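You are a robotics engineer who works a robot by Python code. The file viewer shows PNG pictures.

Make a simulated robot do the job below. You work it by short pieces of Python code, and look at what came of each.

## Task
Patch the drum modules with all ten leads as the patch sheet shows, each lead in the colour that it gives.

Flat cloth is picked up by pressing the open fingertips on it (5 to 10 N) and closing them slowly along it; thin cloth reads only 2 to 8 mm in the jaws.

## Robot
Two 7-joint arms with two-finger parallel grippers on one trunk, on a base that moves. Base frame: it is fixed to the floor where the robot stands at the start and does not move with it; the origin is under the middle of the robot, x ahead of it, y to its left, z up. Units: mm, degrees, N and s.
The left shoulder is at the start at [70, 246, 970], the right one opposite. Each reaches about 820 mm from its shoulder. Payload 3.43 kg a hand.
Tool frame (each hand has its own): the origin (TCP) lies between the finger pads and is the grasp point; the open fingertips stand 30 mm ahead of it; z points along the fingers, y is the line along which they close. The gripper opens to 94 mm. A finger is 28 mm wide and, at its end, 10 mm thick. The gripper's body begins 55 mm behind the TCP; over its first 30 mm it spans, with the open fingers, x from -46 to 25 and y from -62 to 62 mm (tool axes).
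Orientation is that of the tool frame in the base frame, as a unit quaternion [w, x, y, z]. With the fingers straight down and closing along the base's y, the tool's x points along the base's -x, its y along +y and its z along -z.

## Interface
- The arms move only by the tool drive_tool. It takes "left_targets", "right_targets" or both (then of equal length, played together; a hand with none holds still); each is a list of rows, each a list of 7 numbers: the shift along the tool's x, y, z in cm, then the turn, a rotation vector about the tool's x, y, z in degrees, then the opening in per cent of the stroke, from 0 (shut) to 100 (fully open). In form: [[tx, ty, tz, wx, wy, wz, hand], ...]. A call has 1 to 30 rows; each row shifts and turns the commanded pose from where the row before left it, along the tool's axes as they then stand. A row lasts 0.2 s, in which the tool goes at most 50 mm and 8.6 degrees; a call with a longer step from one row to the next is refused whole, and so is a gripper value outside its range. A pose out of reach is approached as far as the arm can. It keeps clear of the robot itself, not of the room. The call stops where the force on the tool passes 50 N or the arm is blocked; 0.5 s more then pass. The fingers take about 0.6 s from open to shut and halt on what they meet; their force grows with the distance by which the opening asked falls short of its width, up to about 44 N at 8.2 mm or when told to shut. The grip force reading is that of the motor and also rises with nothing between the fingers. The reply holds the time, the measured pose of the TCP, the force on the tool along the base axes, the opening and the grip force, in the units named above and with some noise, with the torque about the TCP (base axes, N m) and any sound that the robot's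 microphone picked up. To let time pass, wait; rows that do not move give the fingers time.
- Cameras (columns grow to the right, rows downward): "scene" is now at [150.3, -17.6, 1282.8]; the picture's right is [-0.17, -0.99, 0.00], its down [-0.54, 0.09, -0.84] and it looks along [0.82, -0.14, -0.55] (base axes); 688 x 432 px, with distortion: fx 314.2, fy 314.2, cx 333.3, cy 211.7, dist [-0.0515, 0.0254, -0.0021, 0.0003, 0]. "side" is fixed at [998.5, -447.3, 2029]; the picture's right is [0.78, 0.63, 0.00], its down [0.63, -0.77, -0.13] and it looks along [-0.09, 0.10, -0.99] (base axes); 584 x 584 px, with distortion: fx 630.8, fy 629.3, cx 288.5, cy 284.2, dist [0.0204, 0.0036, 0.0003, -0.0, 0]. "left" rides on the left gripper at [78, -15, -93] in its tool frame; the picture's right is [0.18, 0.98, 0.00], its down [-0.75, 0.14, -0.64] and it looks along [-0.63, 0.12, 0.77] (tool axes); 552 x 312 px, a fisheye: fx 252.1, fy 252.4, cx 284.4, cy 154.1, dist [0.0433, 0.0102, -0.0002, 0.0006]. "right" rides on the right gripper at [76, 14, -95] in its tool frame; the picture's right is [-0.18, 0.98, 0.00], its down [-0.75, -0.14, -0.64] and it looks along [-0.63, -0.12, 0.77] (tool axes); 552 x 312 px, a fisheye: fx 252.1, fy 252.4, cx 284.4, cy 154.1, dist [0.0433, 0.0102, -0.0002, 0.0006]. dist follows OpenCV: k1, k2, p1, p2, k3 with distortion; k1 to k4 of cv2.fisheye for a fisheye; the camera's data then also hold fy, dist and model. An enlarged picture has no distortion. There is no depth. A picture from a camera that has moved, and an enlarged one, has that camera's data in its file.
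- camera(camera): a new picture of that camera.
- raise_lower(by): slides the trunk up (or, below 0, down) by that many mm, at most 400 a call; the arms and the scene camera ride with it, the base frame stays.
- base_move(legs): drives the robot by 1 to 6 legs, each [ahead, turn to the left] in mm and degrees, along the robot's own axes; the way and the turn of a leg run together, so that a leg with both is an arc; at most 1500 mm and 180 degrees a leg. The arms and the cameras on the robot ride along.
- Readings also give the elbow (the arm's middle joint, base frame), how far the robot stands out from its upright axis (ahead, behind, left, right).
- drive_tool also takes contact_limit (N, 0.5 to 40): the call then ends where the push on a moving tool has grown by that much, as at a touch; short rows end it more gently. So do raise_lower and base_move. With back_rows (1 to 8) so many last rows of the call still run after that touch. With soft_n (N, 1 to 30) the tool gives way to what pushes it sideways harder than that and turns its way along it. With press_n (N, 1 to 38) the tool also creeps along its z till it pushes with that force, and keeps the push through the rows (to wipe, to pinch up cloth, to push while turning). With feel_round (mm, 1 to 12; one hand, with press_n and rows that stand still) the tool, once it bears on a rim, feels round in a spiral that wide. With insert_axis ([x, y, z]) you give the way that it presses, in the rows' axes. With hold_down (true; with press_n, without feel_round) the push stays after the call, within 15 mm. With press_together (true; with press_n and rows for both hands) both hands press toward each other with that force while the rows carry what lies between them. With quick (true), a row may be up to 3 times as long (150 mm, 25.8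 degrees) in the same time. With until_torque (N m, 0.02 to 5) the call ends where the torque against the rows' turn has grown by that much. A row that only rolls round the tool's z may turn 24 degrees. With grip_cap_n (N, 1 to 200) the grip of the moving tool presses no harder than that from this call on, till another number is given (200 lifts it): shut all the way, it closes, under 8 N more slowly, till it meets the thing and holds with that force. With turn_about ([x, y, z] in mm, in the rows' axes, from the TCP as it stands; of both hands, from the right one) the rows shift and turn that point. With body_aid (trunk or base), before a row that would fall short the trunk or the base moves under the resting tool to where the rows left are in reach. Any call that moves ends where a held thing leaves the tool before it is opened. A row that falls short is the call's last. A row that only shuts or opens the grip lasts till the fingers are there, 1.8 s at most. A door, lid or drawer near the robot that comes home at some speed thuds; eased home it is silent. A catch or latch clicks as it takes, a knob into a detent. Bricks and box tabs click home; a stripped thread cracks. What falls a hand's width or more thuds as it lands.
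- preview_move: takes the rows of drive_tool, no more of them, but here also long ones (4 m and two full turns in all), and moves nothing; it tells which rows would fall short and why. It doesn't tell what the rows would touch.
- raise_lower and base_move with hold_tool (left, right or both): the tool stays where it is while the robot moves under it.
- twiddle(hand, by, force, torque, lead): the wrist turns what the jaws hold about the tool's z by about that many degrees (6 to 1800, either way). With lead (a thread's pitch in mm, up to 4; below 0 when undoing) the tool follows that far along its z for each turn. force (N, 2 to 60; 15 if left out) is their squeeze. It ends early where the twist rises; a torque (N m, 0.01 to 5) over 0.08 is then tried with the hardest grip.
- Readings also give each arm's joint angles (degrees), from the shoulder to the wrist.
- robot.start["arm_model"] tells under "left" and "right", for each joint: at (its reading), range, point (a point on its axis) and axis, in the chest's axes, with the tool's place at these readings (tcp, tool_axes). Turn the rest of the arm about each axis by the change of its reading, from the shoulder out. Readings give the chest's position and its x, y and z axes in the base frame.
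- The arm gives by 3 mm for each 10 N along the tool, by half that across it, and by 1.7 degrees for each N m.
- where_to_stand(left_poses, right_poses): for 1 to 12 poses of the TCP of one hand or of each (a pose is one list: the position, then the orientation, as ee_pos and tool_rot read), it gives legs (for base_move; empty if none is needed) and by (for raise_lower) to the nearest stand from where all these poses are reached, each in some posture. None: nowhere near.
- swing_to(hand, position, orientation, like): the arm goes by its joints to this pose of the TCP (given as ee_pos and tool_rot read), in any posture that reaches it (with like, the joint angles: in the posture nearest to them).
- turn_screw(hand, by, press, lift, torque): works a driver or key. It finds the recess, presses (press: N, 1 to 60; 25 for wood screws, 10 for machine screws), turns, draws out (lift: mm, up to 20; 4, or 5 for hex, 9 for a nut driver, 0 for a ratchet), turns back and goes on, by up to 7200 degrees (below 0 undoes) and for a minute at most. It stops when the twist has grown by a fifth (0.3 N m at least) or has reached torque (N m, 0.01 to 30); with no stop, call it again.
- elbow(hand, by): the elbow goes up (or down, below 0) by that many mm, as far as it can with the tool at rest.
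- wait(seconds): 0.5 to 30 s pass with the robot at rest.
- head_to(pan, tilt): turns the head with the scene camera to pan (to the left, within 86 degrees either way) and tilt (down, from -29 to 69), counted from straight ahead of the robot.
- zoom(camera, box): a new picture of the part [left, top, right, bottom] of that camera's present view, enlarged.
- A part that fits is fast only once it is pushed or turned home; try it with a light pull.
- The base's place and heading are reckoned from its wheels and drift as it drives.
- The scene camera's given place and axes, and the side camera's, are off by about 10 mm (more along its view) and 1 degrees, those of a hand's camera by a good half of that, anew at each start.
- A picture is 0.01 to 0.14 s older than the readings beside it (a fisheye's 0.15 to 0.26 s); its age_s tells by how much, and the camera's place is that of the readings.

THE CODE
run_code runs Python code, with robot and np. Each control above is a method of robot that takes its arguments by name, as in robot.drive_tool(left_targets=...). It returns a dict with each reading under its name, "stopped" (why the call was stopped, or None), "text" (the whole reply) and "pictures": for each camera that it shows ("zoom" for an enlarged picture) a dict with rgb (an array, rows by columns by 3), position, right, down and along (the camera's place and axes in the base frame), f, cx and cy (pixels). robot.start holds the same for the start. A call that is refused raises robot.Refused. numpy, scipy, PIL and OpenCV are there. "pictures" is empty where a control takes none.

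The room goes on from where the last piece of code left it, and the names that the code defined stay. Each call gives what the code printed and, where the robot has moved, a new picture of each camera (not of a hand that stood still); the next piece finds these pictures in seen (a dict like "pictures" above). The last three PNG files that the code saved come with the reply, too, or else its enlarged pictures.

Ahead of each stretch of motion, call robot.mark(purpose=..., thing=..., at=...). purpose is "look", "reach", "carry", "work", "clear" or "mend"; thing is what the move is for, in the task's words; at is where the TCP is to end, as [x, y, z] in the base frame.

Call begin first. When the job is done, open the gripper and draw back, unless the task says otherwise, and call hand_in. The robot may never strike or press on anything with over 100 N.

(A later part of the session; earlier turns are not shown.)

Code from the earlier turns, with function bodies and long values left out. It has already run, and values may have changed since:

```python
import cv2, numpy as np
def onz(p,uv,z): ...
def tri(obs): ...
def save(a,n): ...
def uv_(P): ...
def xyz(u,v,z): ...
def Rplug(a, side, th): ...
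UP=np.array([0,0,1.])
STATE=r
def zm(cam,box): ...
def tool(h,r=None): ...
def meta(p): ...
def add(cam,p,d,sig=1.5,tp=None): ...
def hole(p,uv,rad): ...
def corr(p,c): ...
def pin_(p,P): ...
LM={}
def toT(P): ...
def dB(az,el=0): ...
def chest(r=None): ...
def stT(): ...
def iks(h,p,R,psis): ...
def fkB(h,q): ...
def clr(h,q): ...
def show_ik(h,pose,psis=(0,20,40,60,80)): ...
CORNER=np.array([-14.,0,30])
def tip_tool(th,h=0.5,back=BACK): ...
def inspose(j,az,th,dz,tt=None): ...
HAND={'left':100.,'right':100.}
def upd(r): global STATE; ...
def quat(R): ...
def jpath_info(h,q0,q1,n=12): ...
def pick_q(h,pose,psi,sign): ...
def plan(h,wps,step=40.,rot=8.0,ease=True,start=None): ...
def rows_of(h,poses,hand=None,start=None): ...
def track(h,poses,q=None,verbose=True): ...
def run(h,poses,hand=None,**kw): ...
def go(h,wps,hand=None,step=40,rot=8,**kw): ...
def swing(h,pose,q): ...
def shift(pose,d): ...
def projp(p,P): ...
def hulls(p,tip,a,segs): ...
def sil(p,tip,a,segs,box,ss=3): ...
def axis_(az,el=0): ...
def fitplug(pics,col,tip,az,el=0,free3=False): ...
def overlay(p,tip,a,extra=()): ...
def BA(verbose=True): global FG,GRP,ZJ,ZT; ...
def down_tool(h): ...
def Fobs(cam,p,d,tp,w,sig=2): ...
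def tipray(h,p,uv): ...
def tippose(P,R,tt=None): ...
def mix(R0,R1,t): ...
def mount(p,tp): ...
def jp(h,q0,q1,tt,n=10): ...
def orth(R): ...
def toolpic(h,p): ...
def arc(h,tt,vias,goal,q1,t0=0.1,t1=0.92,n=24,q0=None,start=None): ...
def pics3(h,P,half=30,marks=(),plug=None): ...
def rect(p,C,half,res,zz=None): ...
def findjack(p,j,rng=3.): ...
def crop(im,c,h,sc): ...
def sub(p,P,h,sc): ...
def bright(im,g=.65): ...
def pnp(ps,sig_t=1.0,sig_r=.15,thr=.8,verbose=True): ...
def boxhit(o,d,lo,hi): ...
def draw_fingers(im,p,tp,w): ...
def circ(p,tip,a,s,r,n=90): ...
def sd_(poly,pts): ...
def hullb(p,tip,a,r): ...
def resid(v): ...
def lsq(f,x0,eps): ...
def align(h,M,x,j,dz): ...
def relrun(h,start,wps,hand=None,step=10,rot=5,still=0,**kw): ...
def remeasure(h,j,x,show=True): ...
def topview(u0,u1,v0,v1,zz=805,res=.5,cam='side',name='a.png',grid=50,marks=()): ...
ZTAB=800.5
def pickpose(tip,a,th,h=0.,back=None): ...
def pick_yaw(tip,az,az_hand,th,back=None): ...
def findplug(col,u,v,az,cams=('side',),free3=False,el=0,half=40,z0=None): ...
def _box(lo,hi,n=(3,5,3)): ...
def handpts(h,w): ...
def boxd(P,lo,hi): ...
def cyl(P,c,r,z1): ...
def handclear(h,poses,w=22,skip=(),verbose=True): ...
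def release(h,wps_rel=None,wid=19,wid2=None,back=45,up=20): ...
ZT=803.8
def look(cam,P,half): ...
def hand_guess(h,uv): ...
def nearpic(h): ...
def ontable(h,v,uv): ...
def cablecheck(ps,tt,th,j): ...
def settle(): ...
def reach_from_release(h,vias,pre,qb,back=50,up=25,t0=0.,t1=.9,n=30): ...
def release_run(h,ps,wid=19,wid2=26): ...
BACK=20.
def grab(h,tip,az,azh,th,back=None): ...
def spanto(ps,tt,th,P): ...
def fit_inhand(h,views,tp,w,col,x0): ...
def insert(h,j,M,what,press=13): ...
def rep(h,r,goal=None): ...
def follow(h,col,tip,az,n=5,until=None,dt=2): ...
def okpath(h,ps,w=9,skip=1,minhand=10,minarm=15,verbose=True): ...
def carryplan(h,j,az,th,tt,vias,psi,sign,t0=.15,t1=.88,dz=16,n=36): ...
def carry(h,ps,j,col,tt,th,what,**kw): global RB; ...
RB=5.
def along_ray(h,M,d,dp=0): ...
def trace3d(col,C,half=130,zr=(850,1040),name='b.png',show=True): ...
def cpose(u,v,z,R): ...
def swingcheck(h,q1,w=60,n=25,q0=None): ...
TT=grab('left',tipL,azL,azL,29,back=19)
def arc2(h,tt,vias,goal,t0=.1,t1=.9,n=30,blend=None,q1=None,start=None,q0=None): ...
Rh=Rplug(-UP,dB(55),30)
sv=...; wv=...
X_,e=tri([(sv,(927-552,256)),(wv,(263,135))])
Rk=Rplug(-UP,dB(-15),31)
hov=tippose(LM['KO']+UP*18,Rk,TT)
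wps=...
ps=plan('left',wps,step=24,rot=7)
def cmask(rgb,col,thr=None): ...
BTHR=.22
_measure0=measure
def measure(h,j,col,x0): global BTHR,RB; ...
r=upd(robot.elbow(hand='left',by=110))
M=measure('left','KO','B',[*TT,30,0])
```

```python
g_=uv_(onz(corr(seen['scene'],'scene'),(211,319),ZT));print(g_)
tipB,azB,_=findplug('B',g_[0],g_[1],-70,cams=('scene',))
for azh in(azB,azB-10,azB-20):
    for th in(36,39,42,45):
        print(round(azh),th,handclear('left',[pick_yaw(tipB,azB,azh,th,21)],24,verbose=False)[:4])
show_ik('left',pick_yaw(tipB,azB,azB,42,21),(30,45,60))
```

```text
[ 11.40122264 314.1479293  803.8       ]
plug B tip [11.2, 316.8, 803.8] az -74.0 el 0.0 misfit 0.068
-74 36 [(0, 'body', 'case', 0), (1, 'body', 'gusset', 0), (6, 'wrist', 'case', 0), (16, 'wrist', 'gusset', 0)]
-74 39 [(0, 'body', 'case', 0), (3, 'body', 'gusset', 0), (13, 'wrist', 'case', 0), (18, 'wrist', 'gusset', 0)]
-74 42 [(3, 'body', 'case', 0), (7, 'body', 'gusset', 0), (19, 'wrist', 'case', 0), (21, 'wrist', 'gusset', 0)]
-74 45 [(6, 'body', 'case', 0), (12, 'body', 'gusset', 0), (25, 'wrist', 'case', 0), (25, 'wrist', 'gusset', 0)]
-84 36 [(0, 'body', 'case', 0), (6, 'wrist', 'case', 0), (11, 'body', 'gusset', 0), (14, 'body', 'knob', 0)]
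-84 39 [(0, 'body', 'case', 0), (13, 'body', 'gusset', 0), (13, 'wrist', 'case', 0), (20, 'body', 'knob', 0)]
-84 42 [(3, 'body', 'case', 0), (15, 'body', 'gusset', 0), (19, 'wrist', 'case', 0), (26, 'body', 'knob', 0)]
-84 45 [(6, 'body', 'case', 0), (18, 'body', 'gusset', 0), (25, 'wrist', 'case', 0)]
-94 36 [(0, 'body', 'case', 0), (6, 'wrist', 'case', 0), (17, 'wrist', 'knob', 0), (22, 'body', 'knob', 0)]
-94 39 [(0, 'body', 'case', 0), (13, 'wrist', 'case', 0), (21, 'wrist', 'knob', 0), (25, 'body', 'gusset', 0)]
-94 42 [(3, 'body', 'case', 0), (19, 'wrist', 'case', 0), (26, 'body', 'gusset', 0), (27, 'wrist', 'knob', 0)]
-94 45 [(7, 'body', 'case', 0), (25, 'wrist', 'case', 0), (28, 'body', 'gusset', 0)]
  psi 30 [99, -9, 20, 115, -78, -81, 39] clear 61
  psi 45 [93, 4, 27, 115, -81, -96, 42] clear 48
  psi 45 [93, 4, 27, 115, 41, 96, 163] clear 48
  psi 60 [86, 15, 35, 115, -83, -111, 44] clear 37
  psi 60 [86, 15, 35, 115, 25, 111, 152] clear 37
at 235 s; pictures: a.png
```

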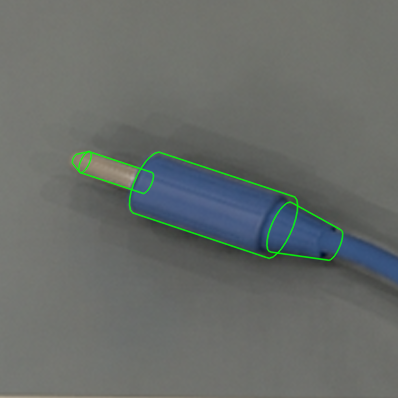

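```python
pk=pick_yaw(tipB,azB,-82,45,22);pre=shift(pk,UP*60);qb=pick_q('left',pre,55,1);print(qb.round())
ps=reach_from_release('left',[xyz(200,360,985),xyz(100,335,940)],pre,qb,back=50,up=35,t1=.95)
if okpath('left',ps,w=24,skip=3):
    robot.mark(purpose='reach',thing='free plug of the third blue lead',at=pk[0].round().tolist())
    r=release_run('left',ps,wid2=26);tipB,azB,vel=follow('left','B',tipB,azB,4)
    for th in(41,43,45): print(th,handclear('left',[pick_yaw(tipB,azB,azB-6,th,22)],24,verbose=False)[:4])
```

```text
[100.  18.  36. 124.  40. 106. 156.]
rows 4 worst clearance 55 max joint step 3
NOT OK rows 16 arm clr 52 limit margin 0 (joint,row) (7, 15) step 15 end q [113, -6, 23, 124, 69, 75, 172] psi 25 hand []
at 235 s; pictures: none, as the robot has not moved
```

```python
def retreat(h,back=50,up=35,extra=()):
    p,R=tool(h);return plan(h,[(p-R[:,2]*back*.5+UP*up*.3,R),(p-R[:,2]*back+UP*up,R)]+list(extra),step=34)
ps=retreat('left',55,45);qa=track('left',ps,verbose=False);swingcheck('left',qb,24,q0=qa)
```

```text
rows 4 worst clearance 56 max joint step 4
swing: arm clr 58 hand [(18, 'fing', 'case', 13)] tcp [[282, 336, 976], [236, 322, 946], [191, 313, 923], [149, 307, 908], [112, 305, 898], [81, 305, 893], [57, 305, 892]]
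at 235 s; pictures: none, as the robot has not moved
```

```python
pre=shift(pk,UP*95);qb=pick_q('left',pre,55,1);swingcheck('left',qb,24,q0=qa)
robot.mark(purpose='reach',thing='free plug of the third blue lead',at=pk[0].round().tolist())
r=release_run('left',ps,wid2=26);r=swing('left',pre,qb)
tipB,azB,vel=follow('left','B',tipB,azB,4)
for th in(41,43,45): print(th,handclear('left',[pick_yaw(tipB,azB,azB-6,th,22)],24,verbose=False)[:4])
```

```text
swing: arm clr 47 hand [] tcp [[282, 336, 976], [235, 321, 952], [190, 312, 936], [149, 306, 926], [112, 304, 922], [81, 304, 923], [57, 305, 927]]
left uvz [282.7, 336.8, 974.4] F [0.2, -0.4, -0.2] w 24.6 grip 0 q [104, 18, 56, 102, 113, 74, 54] psi 62 clr 75 err [1.2, 0.5, -1.8] 0.2deg  
left uvz [57.2, 307.3, 926.4] F [0.5, -0.2, 0.1] w 24.6 grip 0 q [104, 21, 38, 128, 41, 109, 153] psi 56 clr 47 err [0.2, 2.2, -0.2] 0.4deg  
plug B tip [10.2, 317.9, 803.8] az -74.2 el 0.0 misfit 0.052
plug B tip [10.2, 318.0, 803.8] az -74.1 el 0.0 misfit 0.053
  speed 0.07
41 [(2, 'body', 'case', 0), (11, 'body', 'gusset', 0), (17, 'wrist', 'case', 0), (24, 'body', 'knob', 0)]
43 [(4, 'body', 'case', 0), (12, 'body', 'gusset', 0), (21, 'wrist', 'case', 0), (28, 'body', 'knob', 0)]
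45 [(6, 'body', 'case', 0), (14, 'body', 'gusset', 0), (25, 'wrist', 'case', 0)]
at 242 s; pictures: scene, left, side, a.png
```

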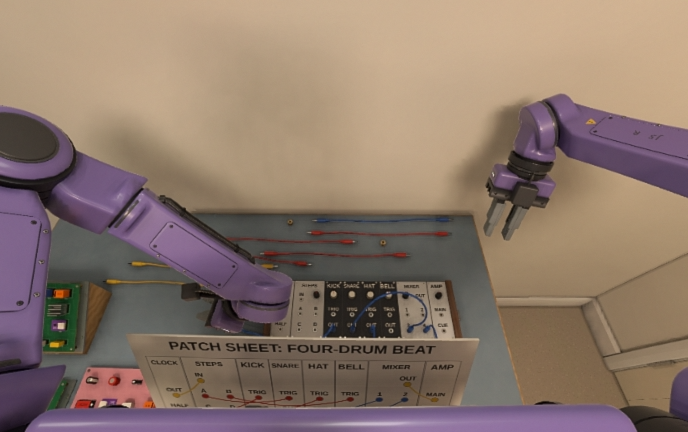

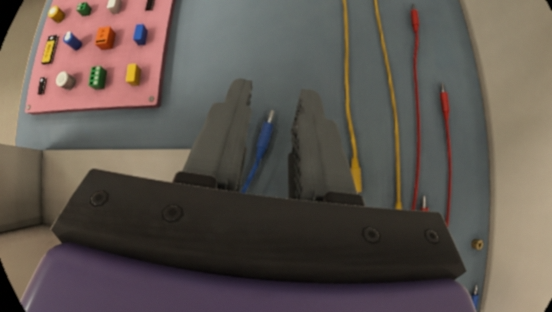

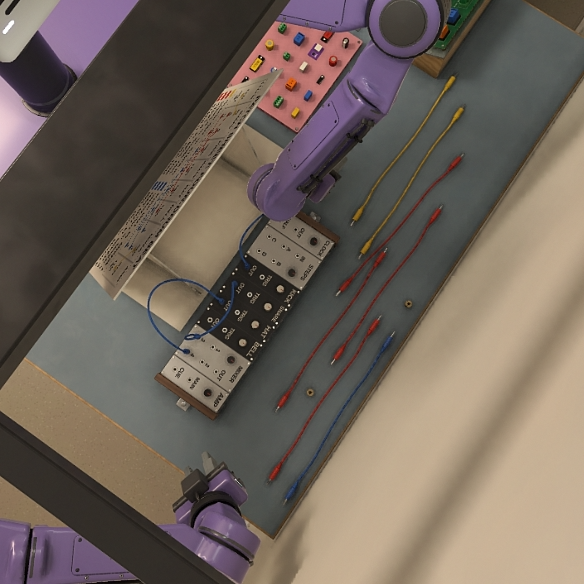

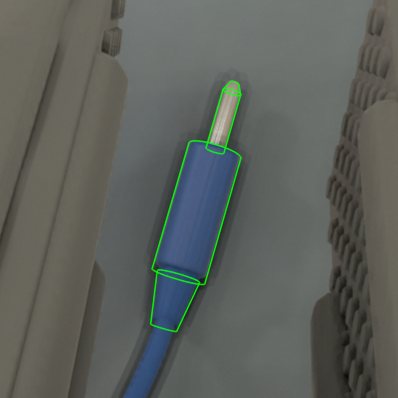

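```python
pk=pick_yaw(tipB,azB,-84,45,21.5);st=toolpic('left',nearpic('left'))
ps=plan('left',[shift(pk,UP*30)],step=25,start=st);okpath('left',plan('left',[pk],step=10),w=24,minhand=4)
r=relrun('left',st,[shift(pk,UP*14)],step=24);settle()
tipB,azB,_=findplug('B',*uv_(tipB)[:2],azB,cams=('left',))
```

```text
OK rows 11 arm clr 46 limit margin 14 (joint,row) (7, 10) step 2 end q [89, 15, 34, 113, 38, 102, 158] psi 56 hand [(7, 'body', 'case', 9), (19, 'body', 'gusset', 9), (25, 'wrist', 'case', 9)]
left uvz [55.9, 306.8, 843.6] F [-0.9, 0.8, -0.1] w 24.6 grip 0 q [90, 17, 36, 115, 37, 105, 156] psi 57 clr 50  
plug B tip [10.5, 318.2, 803.8] az -73.2 el 0.0 misfit 0.080
at 244 s; pictures: scene, left, side, a.png
```

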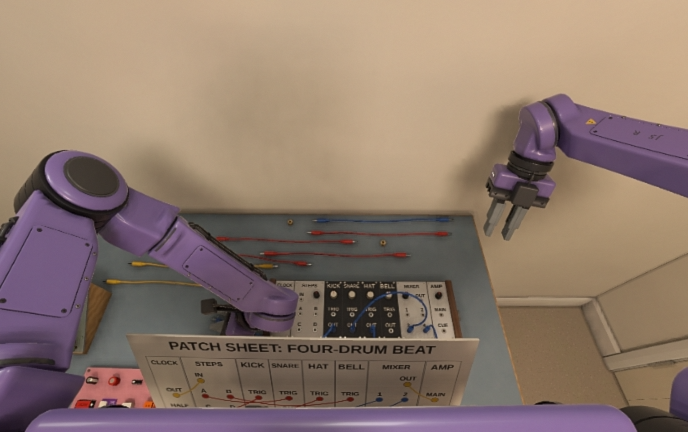

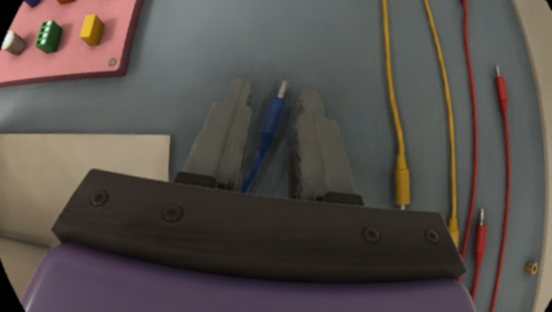

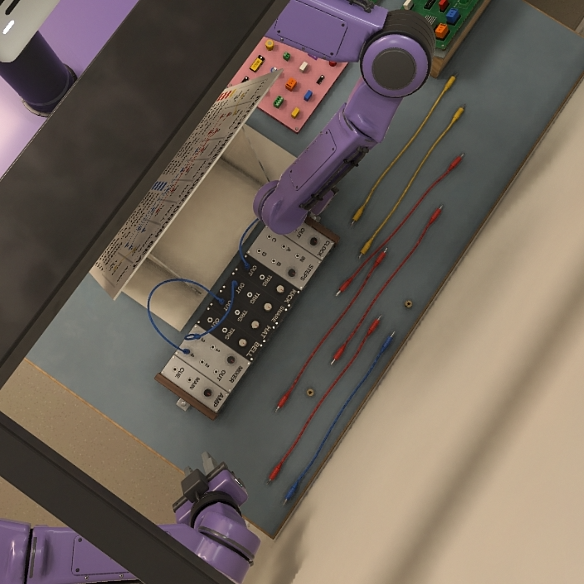

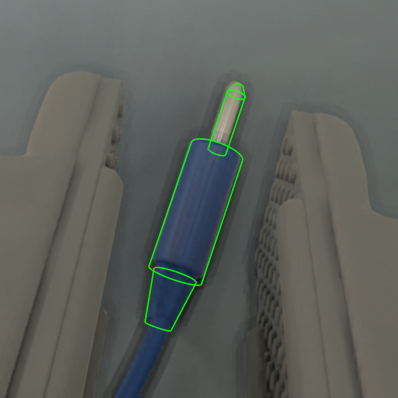

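```python
def grab(h,tip,az,azh,th,back=None,limit=None):
    pk=pick_yaw(tip,az,azh,th,back);st=toolpic(h,nearpic(h));w=HAND[h]
    res=handclear(h,[pk],w*.94)
    if res and res[0][0]<4: print('too tight');return None
    ps=plan(h,[(pk[0]+UP*max(2,(st[0][2]-pk[0][2])*.4),pk[1]),shift(pk,UP*1.4)],step=14 if not limit else 4,rot=6,start=st)
    r=upd(robot.drive_tool(**{h+'_targets':rows_of(h,ps,w,start=st)},**({'contact_limit':limit} if limit else {})));rep(h,r)
    if r['stopped'] and (tool(h)[0]+tool(h)[1]@CORNER)[2]>ZTAB+2: return None
    r=upd(robot.drive_tool(**{h+'_targets':[[0,0,0,0,0,0,g] for g in(w,w,min(w,18),13,0,0,0)]},press_n=2,insert_axis=down_tool(h)));HAND[h]=0;rep(h,r)
    settle();v=nearpic(h);tp=toolpic(h,v);print('corner',uv_(tp[0]+tp[1]@CORNER).round(1),'grip',STATE[h+'_finger_force'])
    tt,a=tip_tool(th,0,BACK if back is None else back);save(bright(np.hstack([v['rgb'],overlay(corr(v,h),tp[0]+tp[1]@tt,tp[1]@a)]),.8),'a.png');return tt
TT=grab('left',tipB,azB,-83,44.5,back=21,limit=4)
```

```text
hand clearance (mm, part, thing, row): [(7, 'body', 'case', 0), (18, 'body', 'gusset', 0), (24, 'wrist', 'case', 0)]
left uvz [56.1, 306.1, 832.9] F [0.3, -0.4, 0.4] w 24.6 grip 0 q [89, 16, 35, 114, 36, 104, 157] psi 57 clr 45  
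left uvz [55.6, 304.7, 830.7] F [-0.1, 1.0, 1.7] w 8.4 grip 44 q [88, 16, 35, 114, 35, 104, 157] psi 57 clr 44  
corner [ 43.8 305.9 800.7] grip 44.2
at 247 s; pictures: scene, left, side, a.png
```

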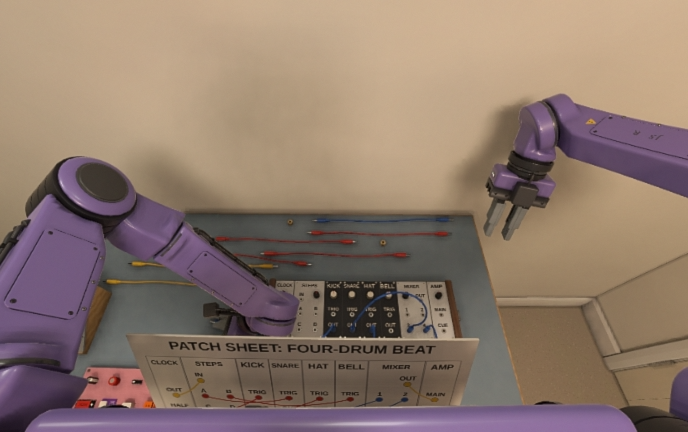

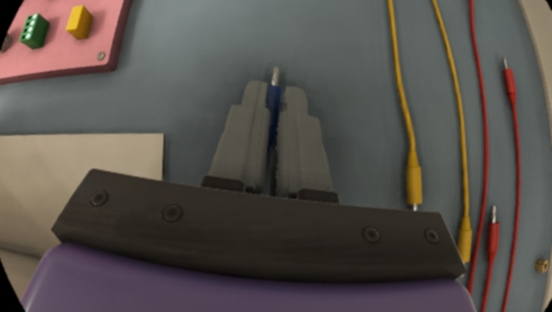

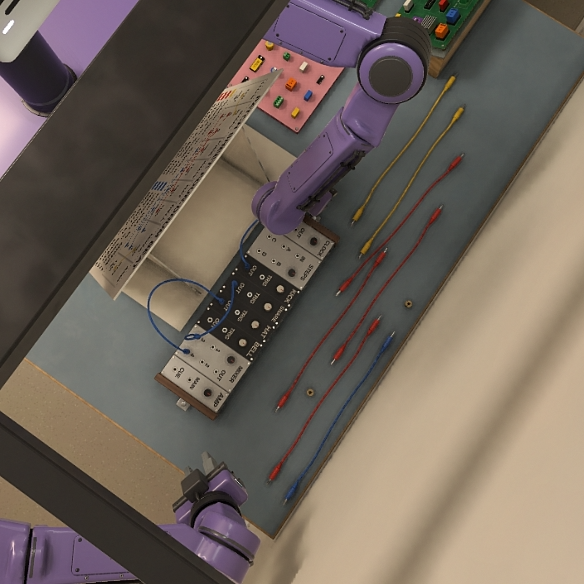

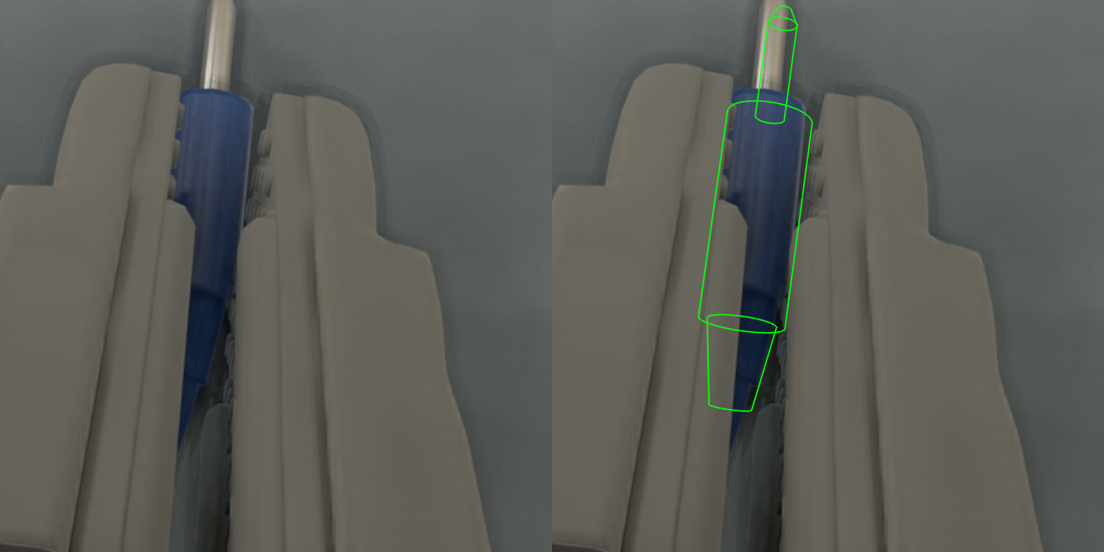

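```python
TT=np.array([15.5,-.5,52.])
for az in(-55,-40,-25):
    g=tippose(LM['M1']-UP*14,Rplug(-UP,dB(az),46),TT);print(az,handclear('left',[g],9,verbose=False)[:5]);show_ik('left',g,(35,45,55))
```

```text
-55 [(0, 'fing', 'case', 0), (9, 'fing', 'knob', 0), (10, 'cam', 'case', 0), (15, 'fing', 'M3', 0), (16, 'cam', 'knob', 0)]
  psi 35 [100, -14, 33, 83, 37, -38, -118] clear 65
  psi 35 [100, -14, 33, 83, -162, 38, 42] clear 65
  psi 45 [95, -8, 39, 83, 19, -36, -108] clear 55
  psi 55 [91, -3, 46, 83, 1, -36, -96] clear 43
  psi 55 [91, -3, 46, 83, 163, 36, 66] clear 43
-40 [(0, 'fing', 'case', 0), (2, 'fing', 'knob', 0), (18, 'fing', 'M3', 0), (22, 'cam', 'case', 0)]
  psi 35 [96, -18, 33, 70, 29, -56, -110] clear 55
  psi 45 [92, -13, 40, 70, 15, -55, -103] clear 46
  psi 55 [88, -9, 47, 70, 2, -56, -96] clear 35
  psi 55 [88, -9, 47, 70, 153, 56, 54] clear 35
-25 [(0, 'fing', 'case', 0), (2, 'fing', 'knob', 0), (21, 'fing', 'M3', 0)]
  psi 45 [87, -20, 39, 55, 16, -75, -102] clear 34
  psi 45 [87, -20, 39, 55, 154, 75, 36] clear 34
  psi 55 [83, -16, 46, 55, 5, -76, -97] clear 26
  psi 55 [83, -16, 46, 55, 142, 76, 40] clear 26
at 247 s; pictures: none, as the robot has not moved
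```

```python
kv=look('scene',xyz(456,362,855),25);kd=look('side',xyz(456,362,855),25);kr=look('right',xyz(456,362,855),30)
P=xyz(456,362,863)
ims=[]
for p_ in(kv,kd,kr):
    hp=int(22*p_['f']/np.linalg.norm(P-p_['position']));q=sub(p_,P-UP*8,hp,200/hp);im=bright(q['rgb'],.7)
    for zz in(863,845.6): cv2.polylines(im,[np.round(circ(q,xyz(456,362,zz),UP,0,7.5)*16).astype(np.int32)],True,(0,255,0),1,cv2.LINE_AA,4)
    ims.append(im[:398,:398])
save(np.hstack(ims),'a.png')
hv=corr(zm('left',[227,40,347,160]),'left');tp=toolpic('left',nearpic('left'));sv=look('scene',tp[0]+tp[1]@TT,20)
X=fit_inhand('left',[hv],tp,8.4,'B',[*TT,45,0]);print(ontable('left',zm('left',[227,40,347,160]),projp(hv,tp[0]+tp[1]@X[:3])[0]))
```

```text
in hand: tip [12.6, -0.9, 59.7] pitch 46.8 yaw -1.5 score 30.4 free 5.3
tip 3 above corner: [14.5 -1.1 54.5] free of upper corner 3.7
tip 5 above corner: [15.2 -1.2 52.4] free of upper corner 2.7
tip 7 above corner: [16.  -1.3 50.3] free of upper corner 1.8
[15.21331917 -1.21090159 52.37314296]
at 247 s; pictures: a.png
```

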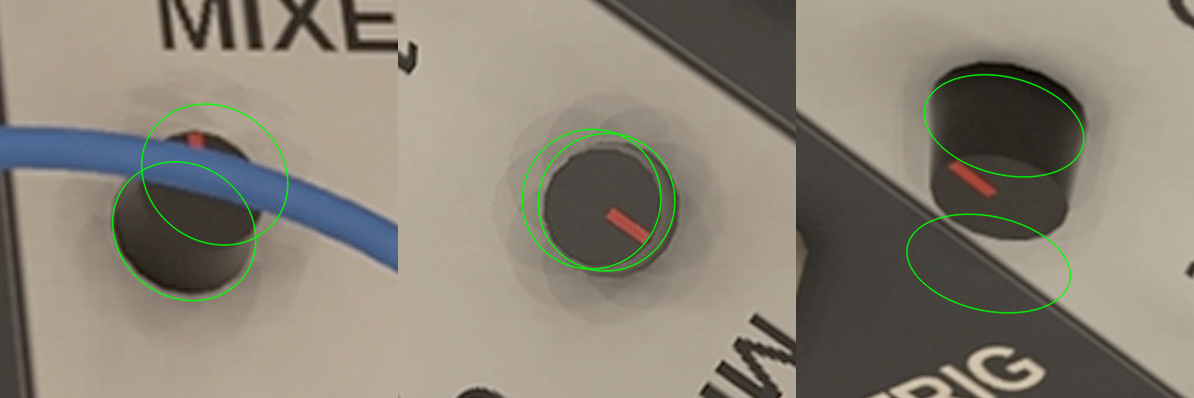

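```python
import inspect
h='left';j='M1'
print(uv_(tool(h)[0]).round(1),STATE[h+'_joint angles'],STATE[h+'_width'])
TT=np.array([15.3,-1.1,52.3]);th=45.5
im=topview(-50,700,200,640,zz=830,res=.75,name='a.png')
sc=robot.camera(camera='scene')['pictures']['scene'];save(cv2.resize(sc['rgb'],None,fx=1.6,fy=1.6,interpolation=cv2.INTER_CUBIC),'b.png')
for az in(-25,-40,-50):
    hov=tippose(LM[j]+UP*16,Rplug(-UP,dB(az),th),TT);print(az);show_ik(h,hov,(40,50,60,70));handclear(h,[hov,shift(hov,-UP*30)],9)
```

```text
[ 55.6 304.7 830.8] [88.3, 15.9, 34.8, 113.5, 35.4, 104.3, 157.1] 8.4
-25
  psi 40 [94, -20, 38, 61, 21, -74, -103] clear 51
  psi 40 [94, -20, 38, 61, 159, 74, 36] clear 51
  psi 50 [90, -16, 45, 61, 10, -75, -97] clear 42
  psi 50 [90, -16, 45, 61, 148, 75, 41] clear 42
  psi 60 [86, -13, 53, 61, -1, -76, -92] clear 32
  psi 60 [86, -13, 53, 61, 136, 76, 45] clear 32
  psi 70 [81, -10, 60, 61, -10, -79, -86] clear 20
  psi 70 [81, -10, 60, 61, 125, 79, 49] clear 20
hand clearance (mm, part, thing, row): [(0, 'fing', 'case', 1), (3, 'fing', 'knob', 1), (21, 'fing', 'M3', 1)]
-40
  psi 40 [99, -14, 39, 75, 21, -55, -104] clear 63
  psi 50 [94, -9, 45, 75, 8, -55, -97] clear 52
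  psi 50 [94, -9, 45, 75, 158, 55, 54] clear 52
  psi 60 [89, -5, 52, 75, -5, -57, -89] clear 40
  psi 60 [89, -5, 52, 75, 145, 57, 61] clear 40
  psi 70 [84, -1, 60, 75, -17, -60, -81] clear 26
  psi 70 [84, -1, 60, 75, 131, 60, 67] clear 26
hand clearance (mm, part, thing, row): [(0, 'fing', 'case', 1), (3, 'fing', 'knob', 1), (18, 'fing', 'M3', 1), (23, 'cam', 'case', 1)]
-50
  psi 40 [101, -11, 39, 84, 24, -42, -107] clear 68
  psi 50 [96, -6, 45, 84, 7, -42, -97] clear 58
  psi 60 [91, -1, 52, 84, -8, -43, -86] clear 45
  psi 60 [91, -1, 52, 84, 149, 43, 71] clear 45
  psi 70 [85, 3, 59, 84, -22, -47, -77] clear 30
  psi 70 [85, 3, 59, 84, 133, 47, 79] clear 30
hand clearance (mm, part, thing, row): [(0, 'fing', 'case', 1), (6, 'fing', 'knob', 1), (11, 'cam', 'case', 1), (16, 'fing', 'M3', 1), (26, 'cam', 'knob', 1)]
at 247 s; pictures: a.png, b.png
```

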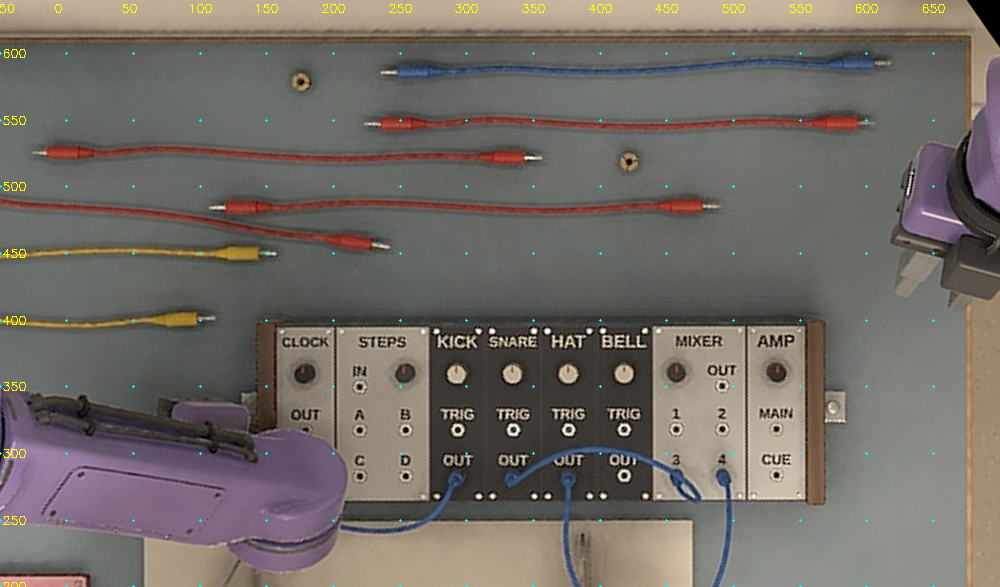

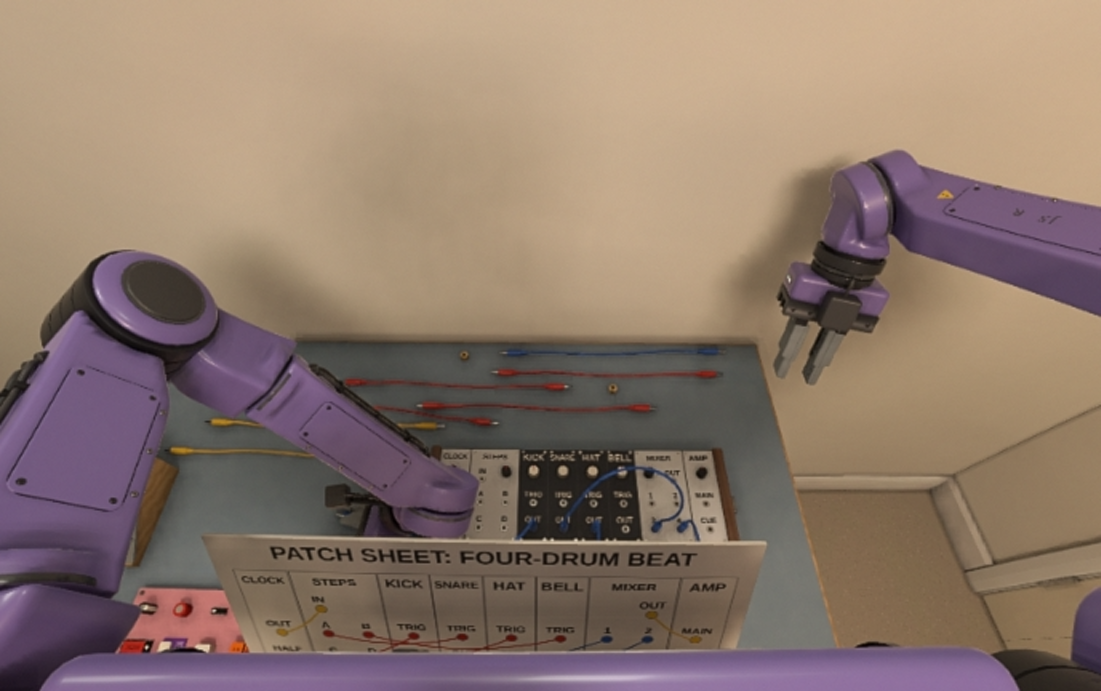

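```python
az=-35
Ri=Rplug(-UP,dB(az),th);hov=tippose(LM[j]+UP*16,Ri,TT);qb=pick_q(h,hov,55,1);print(qb)
vias=[xyz(24,310,850),xyz(45,322,905),xyz(150,345,965),xyz(300,372,980),xyz(410,372,935),xyz(447,340,885)]
for bl in(None,.5,1.):
    ps=plan(h,arc2(h,TT,vias,hov,t0=.12,t1=.9,n=36,blend=bl,q1=qb),step=38,rot=8.4);print(bl);okpath(h,ps,skip=2,minhand=5);spanto(ps,TT,th,LM['KO']+UP*35)
    track(h,ps)
```

```text
[ 90.80037085  -9.28057201  48.92977663  70.68555685 148.62345469
  62.13602945  53.12639312]
None
NOT OK rows 17 arm clr -20 limit margin 15 (joint,row) (7, 0) step 10 end q [68, 2, 81, 71, 97, 79, 68] psi 96 hand [(20, 'fing', 'knob', 14), (25, 'fing', 'M3', 14)]
cable span [240, 221, 210, 197, 180, 164, 153, 147, 148, 155, 164, 170, 175, 179, 173, 169, 168, 168]
   ([62, 305, 849], 57, [91, 16, 36, 116, 37, 105, 157], 3, 51)
   ([84, 313, 921], 57, [103, 19, 41, 125, 45, 106, 151], 7, 56)
   ([127, 328, 979], 62, [110, 26, 51, 128, 55, 103, 137], 7, 58)
   ([188, 344, 1013], 68, [108, 28, 63, 123, 66, 100, 124], 6, 88)
   ([250, 364, 1028], 74, [102, 26, 71, 113, 76, 94, 111], 7, 79)
   ([311, 380, 1033], 80, [95, 21, 78, 101, 86, 90, 98], 7, 64)
   ([376, 388, 1006], 86, [85, 12, 81, 86, 94, 86, 82], 8, 35)
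   ([423, 376, 952], 93, [74, 4, 82, 72, 99, 84, 67], 6, -1)
   ([442, 343, 909], 96, [68, 2, 81, 71, 97, 79, 68], 2, -20)
   ([442, 343, 909], 96, [68, 2, 81, 71, 97, 79, 68], 2, -20)
rows 17 worst clearance -20 max joint step 10
0.5
NOT OK rows 18 arm clr -28 limit margin 15 (joint,row) (7, 0) step 10 end q [65, 2, 84, 71, 92, 81, 68] psi 101 hand [(20, 'fing', 'knob', 15), (25, 'fing', 'M3', 15)]
cable span [240, 222, 211, 198, 180, 163, 151, 145, 145, 150, 159, 168, 174, 178, 181, 173, 169, 168, 168]
   ([62, 305, 848], 57, [91, 16, 36, 116, 37, 105, 157], 3, 50)
   ([101, 323, 948], 59, [106, 21, 46, 124, 51, 109, 139], 10, 69)
   ([188, 349, 1006], 65, [106, 20, 61, 113, 69, 110, 115], 8, 82)
   ([272, 377, 1027], 74, [99, 16, 72, 97, 81, 108, 95], 6, 67)
   ([353, 391, 1021], 84, [88, 10, 81, 82, 90, 100, 80], 5, 39)
   ([424, 376, 950], 98, [71, 4, 86, 71, 94, 87, 66], 6, -11)
   ([442, 343, 909], 101, [65, 2, 84, 71, 92, 81, 68], 2, -28)
rows 18 worst clearance -28 max joint step 10
1.0
NOT OK rows 19 arm clr -28 limit margin 15 (joint,row) (7, 0) step 12 end q [65, 2, 84, 71, 92, 81, 68] psi 101 hand [(20, 'fing', 'knob', 16), (25, 'fing', 'M3', 16)]
cable span [240, 222, 211, 197, 178, 161, 148, 141, 140, 146, 155, 165, 173, 178, 181, 182, 174, 169, 168, 168]
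   ([62, 305, 848], 57, [91, 16, 36, 116, 37, 105, 157], 3, 50)
   ([103, 326, 945], 57, [104, 17, 46, 119, 54, 112, 135], 12, 77)
   ([191, 354, 998], 60, [105, 11, 57, 102, 72, 119, 105], 9, 76)
   ([272, 382, 1019], 66, [99, 6, 65, 83, 83, 120, 83], 7, 65)
   ([343, 396, 1023], 78, [90, 3, 76, 72, 89, 115, 72], 3, 43)
   ([410, 394, 977], 92, [77, 2, 83, 67, 95, 96, 65], 7, 8)
   ([442, 343, 909], 101, [65, 2, 84, 71, 92, 81, 68], 2, -28)
   ([442, 343, 909], 101, [65, 2, 84, 71, 92, 81, 68], 2, -28)
rows 19 worst clearance -28 max joint step 12
at 247 s; pictures: none, as the robot has not moved
```

```python
def swingpath(h,q0,q1,n=25): return [fkB(h,q0+(q1-q0)*t) for t in np.linspace(0,1,n)]
def tips(ps,tt,k=3): return [uv_(p+R@tt).round().astype(int).tolist() for p,R in ps[::k]]
p0,R0=tool(h)
for w1,P1 in((.1,xyz(70,325,930)),(.2,xyz(110,335,960))):
    R1=mix(R0,Ri,w1);ps1=plan(h,[(p0+UP*45,R0),tippose(P1,R1,TT)],step=38,rot=8.4);q1=track(h,ps1,verbose=False);handclear(h,ps1[1:],9)
    for P2,w2 in((xyz(425,365,925),.95),(xyz(440,345,895),1.)):
        pose2=tippose(P2,mix(R0,Ri,w2),TT);q2=pick_q(h,pose2,50,1);print(q1.round(),q2.round())
        sp=swingpath(h,q1,q2);swingcheck(h,q2,9,q0=q1);print(tips(sp,TT));spanto(sp,TT,th,LM['KO']+UP*35)
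        track(h,plan(h,[hov,shift(hov,-UP*30)],start=pose2),q=q2)
```

```text
rows 6 worst clearance 50 max joint step 5
hand clearance (mm, part, thing, row): [(30, 'body', 'gusset', 0)]
[106.  22.  49. 128.  48. 110. 142.] [102.  -5.  50.  75. 147.  68.  56.]
swing: arm clr 50 hand [] tcp [[113, 320, 963], [138, 318, 951], [175, 318, 943], [224, 323, 940], [283, 335, 943], [347, 356, 954], [413, 385, 974]]
[[70, 325, 930], [88, 318, 919], [115, 312, 909], [151, 308, 901], [195, 307, 896], [247, 312, 895], [304, 323, 899], [364, 340, 909], [425, 365, 925]]
cable span [188, 175, 160, 142, 121, 99, 77, 61, 60, 78, 107, 142, 180, 180]
   ([422, 372, 964], 51, [100, -6, 50, 75, 147, 66, 57], 2, 66)
   ([437, 350, 936], 54, [95, -7, 51, 74, 147, 63, 57], 5, 54)
   ([442, 343, 899], 57, [88, -9, 50, 69, 146, 63, 54], 7, 37)
   ([442, 343, 879], 57, [85, -10, 49, 66, 146, 63, 52], 3, 30)
   ([442, 343, 879], 57, [85, -10, 49, 66, 146, 63, 52], 3, 30)
rows 4 worst clearance 30 max joint step 7
[106.  22.  49. 128.  48. 110. 142.] [ 97.  -8.  47.  72. 152.  67.  49.]
swing: arm clr 50 hand [(16, 'fing', 'KO', 15), (24, 'fing', 'SO', 17)] tcp [[113, 320, 963], [138, 313, 946], [176, 308, 933], [227, 309, 925], [288, 318, 923], [356, 338, 929], [426, 368, 943]]
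[[70, 325, 930], [88, 314, 915], [115, 303, 902], [152, 295, 891], [198, 291, 882], [253, 293, 878], [313, 302, 877], [376, 320, 883], [440, 345, 895]]
cable span [188, 175, 158, 139, 117, 92, 66, 43, 38, 59, 93, 130, 169, 169]
   ([434, 354, 932], 50, [96, -9, 47, 72, 154, 64, 50], 3, 56)
   ([442, 343, 898], 51, [91, -11, 46, 69, 153, 62, 50], 5, 44)
   ([442, 343, 879], 51, [88, -13, 44, 66, 153, 62, 48], 3, 37)
   ([442, 343, 879], 51, [88, -13, 44, 66, 153, 62, 48], 3, 37)
rows 3 worst clearance 37 max joint step 5
rows 7 worst clearance 48 max joint step 6
hand clearance (mm, part, thing, row): []
[110.  25.  56. 127.  57. 106. 134.] [102.  -5.  50.  75. 147.  68.  56.]
swing: arm clr 62 hand [] tcp [[148, 330, 999], [173, 326, 984], [207, 325, 973], [251, 330, 966], [301, 340, 963], [356, 359, 966], [413, 385, 974]]
[[110, 335, 960], [129, 327, 947], [155, 319, 935], [188, 315, 926], [228, 314, 919], [272, 318, 915], [321, 327, 914], [373, 343, 917], [425, 365, 925]]
cable span [172, 158, 142, 126, 110, 94, 83, 78, 84, 100, 122, 150, 180, 180]
   ([422, 372, 964], 51, [100, -6, 50, 75, 147, 66, 57], 2, 66)
   ([437, 350, 936], 54, [95, -7, 51, 74, 147, 63, 57], 5, 54)
   ([442, 343, 899], 57, [88, -9, 50, 69, 146, 63, 54], 7, 37)
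   ([442, 343, 879], 57, [85, -10, 49, 66, 146, 63, 52], 3, 30)
   ([442, 343, 879], 57, [85, -10, 49, 66, 146, 63, 52], 3, 30)
rows 4 worst clearance 30 max joint step 7
[110.  25.  56. 127.  57. 106. 134.] [ 97.  -8.  47.  72. 152.  67.  49.]
swing: arm clr 58 hand [] tcp [[148, 330, 999], [173, 322, 978], [209, 316, 962], [254, 317, 951], [307, 325, 943], [366, 342, 940], [426, 368, 943]]
[[110, 335, 960], [129, 322, 943], [156, 311, 928], [190, 302, 915], [232, 298, 905], [279, 300, 897], [330, 308, 892], [385, 323, 891], [440, 345, 895]]
cable span [172, 156, 139, 120, 101, 83, 67, 59, 64, 82, 108, 137, 169, 169]
   ([434, 354, 932], 50, [96, -9, 47, 72, 154, 64, 50], 3, 56)
   ([442, 343, 898], 51, [91, -11, 46, 69, 153, 62, 50], 5, 44)
   ([442, 343, 879], 51, [88, -13, 44, 66, 153, 62, 48], 3, 37)
   ([442, 343, 879], 51, [88, -13, 44, 66, 153, 62, 48], 3, 37)
rows 3 worst clearance 37 max joint step 5
at 247 s; pictures: none, as the robot has not moved
```

```python
az=-25
Ri=Rplug(-UP,dB(az),th);hov=tippose(LM[j]+UP*16,Ri,TT);qb=pick_q(h,hov,50,1)
for P1,w1 in((xyz(200,355,985),.4),(xyz(240,365,990),.5)):
    pose1=tippose(P1,mix(R0,Ri,w1),TT)
    ps1=plan(h,arc2(h,TT,[xyz(24,310,850),xyz(48,322,905),xyz(120,340,960)],pose1,t0=.2,t1=1,n=24),step=38,rot=8.4);okpath(h,ps1,skip=2);q1=track(h,ps1,verbose=False)
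    for P2,w2,psi in((xyz(425,372,945),.9,45),(xyz(435,362,930),.95,45)):
        pose2=tippose(P2,mix(R0,Ri,w2),TT);q2=pick_q(h,pose2,psi,1);print(q1.round(),q2.round())
        sp=swingpath(h,q1,q2);swingcheck(h,q2,9,q0=q1);print(tips(sp,TT));spanto(sp,TT,th,LM['KO']+UP*35)
        track(h,plan(h,[hov,shift(hov,-UP*30)],start=pose2),q=q2)
```

```text
OK rows 9 arm clr 50 limit margin 15 (joint,row) (4, 4) step 7 end q [108, 23, 67, 117, 73, 100, 115] psi 68 hand []
rows 9 worst clearance 50 max joint step 7
[108.  23.  67. 117.  73. 100. 115.] [105. -11.  49.  69. 144.  79.  51.]
swing: arm clr 76 hand [] tcp [[226, 353, 1033], [247, 350, 1019], [273, 350, 1009], [304, 354, 1001], [339, 363, 996], [378, 375, 994], [420, 391, 996]]
[[200, 355, 985], [217, 347, 974], [237, 341, 965], [260, 338, 957], [287, 338, 951], [318, 342, 947], [351, 349, 944], [387, 359, 943], [425, 372, 945]]
cable span [154, 144, 135, 128, 123, 120, 121, 125, 133, 144, 158, 176, 195, 195]
   ([426, 380, 985], 46, [103, -11, 49, 69, 144, 77, 51], 2, 72)
   ([437, 361, 960], 49, [99, -12, 49, 68, 144, 75, 50], 5, 63)
   ([445, 348, 930], 52, [93, -14, 49, 65, 144, 74, 47], 6, 49)
   ([446, 345, 896], 54, [87, -16, 47, 59, 143, 75, 42], 6, 33)
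   ([446, 345, 879], 54, [84, -17, 46, 56, 143, 76, 40], 3, 27)
   ([446, 345, 879], 54, [84, -17, 46, 56, 143, 76, 40], 3, 27)
rows 5 worst clearance 27 max joint step 6
[108.  23.  67. 117.  73. 100. 115.] [102. -13.  47.  66. 147.  80.  45.]
swing: arm clr 69 hand [] tcp [[226, 353, 1033], [247, 348, 1016], [274, 346, 1002], [305, 348, 991], [342, 356, 983], [383, 368, 979], [427, 384, 979]]
[[200, 355, 985], [216, 345, 971], [237, 337, 960], [261, 332, 950], [289, 331, 942], [321, 333, 936], [356, 339, 931], [395, 349, 929], [435, 362, 930]]
cable span [154, 142, 131, 123, 116, 112, 112, 115, 123, 135, 150, 168, 189, 189]
   ([433, 371, 966], 46, [100, -13, 47, 66, 147, 77, 45], 2, 66)
   ([443, 351, 936], 49, [95, -15, 47, 65, 147, 75, 44], 5, 53)
   ([446, 345, 898], 51, [88, -17, 45, 59, 147, 75, 41], 7, 37)
   ([446, 345, 879], 51, [85, -18, 43, 56, 147, 75, 39], 4, 30)
   ([446, 345, 879], 51, [85, -18, 43, 56, 147, 75, 39], 4, 30)
rows 4 worst clearance 30 max joint step 7
OK rows 10 arm clr 50 limit margin 15 (joint,row) (4, 4) step 9 end q [104, 22, 72, 110, 77, 99, 105] psi 72 hand []
rows 10 worst clearance 50 max joint step 9
[104.  22.  72. 110.  77.  99. 105.] [105. -11.  49.  69. 144.  79.  51.]
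swing: arm clr 75 hand [] tcp [[259, 366, 1041], [279, 360, 1027], [302, 357, 1016], [327, 359, 1007], [355, 365, 1000], [386, 376, 996], [420, 391, 996]]
[[240, 365, 990], [256, 355, 979], [273, 348, 970], [293, 343, 963], [315, 342, 957], [340, 344, 951], [366, 350, 948], [395, 360, 945], [425, 372, 945]]
cable span [158, 150, 143, 138, 135, 134, 136, 140, 146, 155, 166, 180, 195, 195]
   ([426, 380, 985], 46, [103, -11, 49, 69, 144, 77, 51], 2, 72)
   ([437, 361, 960], 49, [99, -12, 49, 68, 144, 75, 50], 5, 63)
   ([445, 348, 930], 52, [93, -14, 49, 65, 144, 74, 47], 6, 49)
   ([446, 345, 896], 54, [87, -16, 47, 59, 143, 75, 42], 6, 33)
   ([446, 345, 879], 54, [84, -17, 46, 56, 143, 76, 40], 3, 27)
   ([446, 345, 879], 54, [84, -17, 46, 56, 143, 76, 40], 3, 27)
rows 5 worst clearance 27 max joint step 6
[104.  22.  72. 110.  77.  99. 105.] [102. -13.  47.  66. 147.  80.  45.]
swing: arm clr 69 hand [] tcp [[259, 366, 1041], [279, 357, 1023], [302, 353, 1009], [329, 353, 998], [358, 359, 988], [391, 370, 982], [427, 384, 979]]
[[240, 365, 990], [256, 353, 977], [274, 343, 965], [294, 337, 956], [318, 334, 948], [344, 336, 941], [372, 341, 935], [402, 350, 931], [435, 362, 930]]
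cable span [158, 148, 139, 132, 128, 126, 127, 131, 137, 146, 158, 172, 189, 189]
   ([433, 371, 966], 46, [100, -13, 47, 66, 147, 77, 45], 2, 66)
   ([443, 351, 936], 49, [95, -15, 47, 65, 147, 75, 44], 5, 53)
   ([446, 345, 898], 51, [88, -17, 45, 59, 147, 75, 41], 7, 37)
   ([446, 345, 879], 51, [85, -18, 43, 56, 147, 75, 39], 4, 30)
   ([446, 345, 879], 51, [85, -18, 43, 56, 147, 75, 39], 4, 30)
rows 4 worst clearance 30 max joint step 7
at 247 s; pictures: none, as the robot has not moved
```

```python
pose1=tippose(xyz(205,365,990),mix(R0,Ri,.4),TT)
ps1=plan(h,arc2(h,TT,[xyz(24,310,850),xyz(48,322,905),xyz(120,345,960)],pose1,t0=.2,t1=1,n=24),step=38,rot=8.4)
pose2=tippose(xyz(428,382,950),mix(R0,Ri,.92),TT);q2=pick_q(h,pose2,45,1)
if okpath(h,ps1,skip=2):
    robot.mark(purpose='carry',thing='blue lead KICK OUT - MIXER 1, second plug',at=(hov[0]-UP*30).round().tolist())
    r=run(h,ps1)
    if not r['stopped'] and r[h+'_width']>7:
        swingcheck(h,q2,9);r=swing(h,pose2,q2)
```

```text
OK rows 9 arm clr 50 limit margin 15 (joint,row) (7, 0) step 8 end q [109, 22, 66, 114, 74, 100, 113] psi 66 hand []
left uvz [233.0, 364.1, 1036.1] F [-0.4, 0.4, -0.7] w 8.4 grip 44 q [107, 22, 69, 114, 71, 103, 113] psi 69 clr 84 err [2.0, 1.1, -1.7] 0.2deg  
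swing: arm clr 73 hand [] tcp [[233, 363, 1037], [253, 359, 1022], [278, 358, 1011], [308, 362, 1003], [342, 371, 998], [380, 385, 996], [421, 402, 1000]]
left uvz [421.9, 401.8, 1000.0] F [-0.4, 1.1, 0.4] w 8.4 grip 44 q [103, -11, 50, 65, 141, 83, 48] psi 47 clr 71 err [0.3, -0.5, -0.2] 0.2deg
at 252 s; pictures: scene, left, side
```

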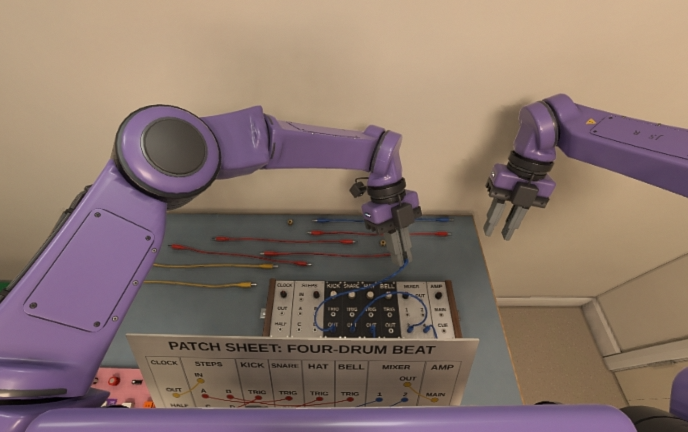

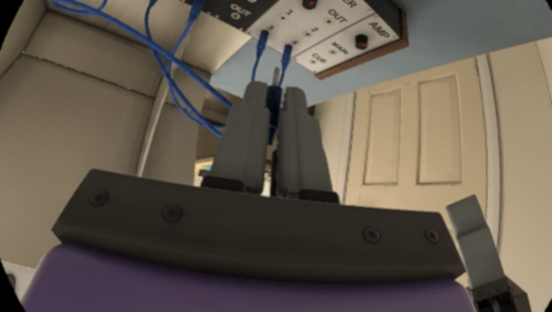

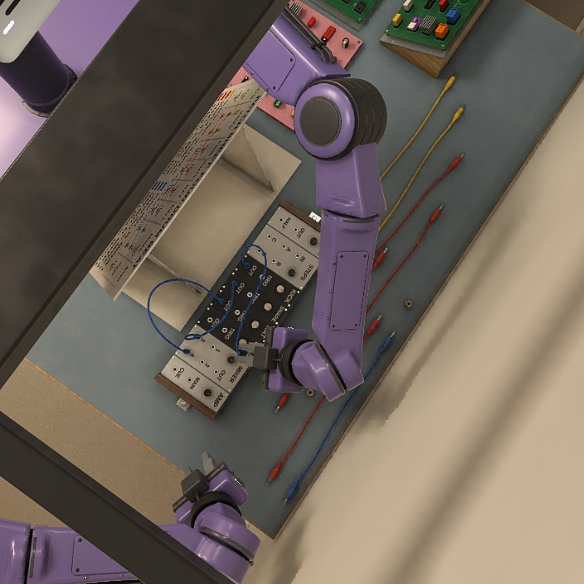

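```python
ps=plan(h,[tippose(xyz(446,352,900),mix(R0,Ri,.98),TT),hov],step=30,rot=8)
M=carry(h,ps,j,'B',TT,th,'blue lead KICK OUT - MIXER 1, second plug',skip=0)
```

```text
OK rows 5 arm clr 37 limit margin 9 (joint,row) (2, 4) step 4 end q [88, -14, 49, 61, 142, 75, 43] psi 55 hand [(21, 'fing', 'knob', 4), (27, 'fing', 'M3', 4)]
left uvz [446.0, 346.1, 909.7] F [0.1, 0.7, 0.3] w 8.4 grip 44 q [84, -12, 55, 60, 132, 78, 46] psi 63 clr 29 err [-0.1, 0.8, 0.4] 0.3deg  
pnp 1 jacks [0.85, -1.35, -0.67, -0.06, -0.05, -0.0] rms 0.08
pnp 7 jacks [0.23, -0.21, -0.11, -0.0, -0.0, 0.0] rms 0.37
in hand: tip [15.5, -0.8, 52.1] pitch 44.5 yaw -0.3 score 39.2 free 2.8
tip minus jack (u,v,z) [0.22, 2.04, 15.29] lean u,v deg [-0.1, -1.0] | tool by jacks minus reading [0.6, 0.7, -0.9]
at 254 s; pictures: scene, left, side, a.png
```

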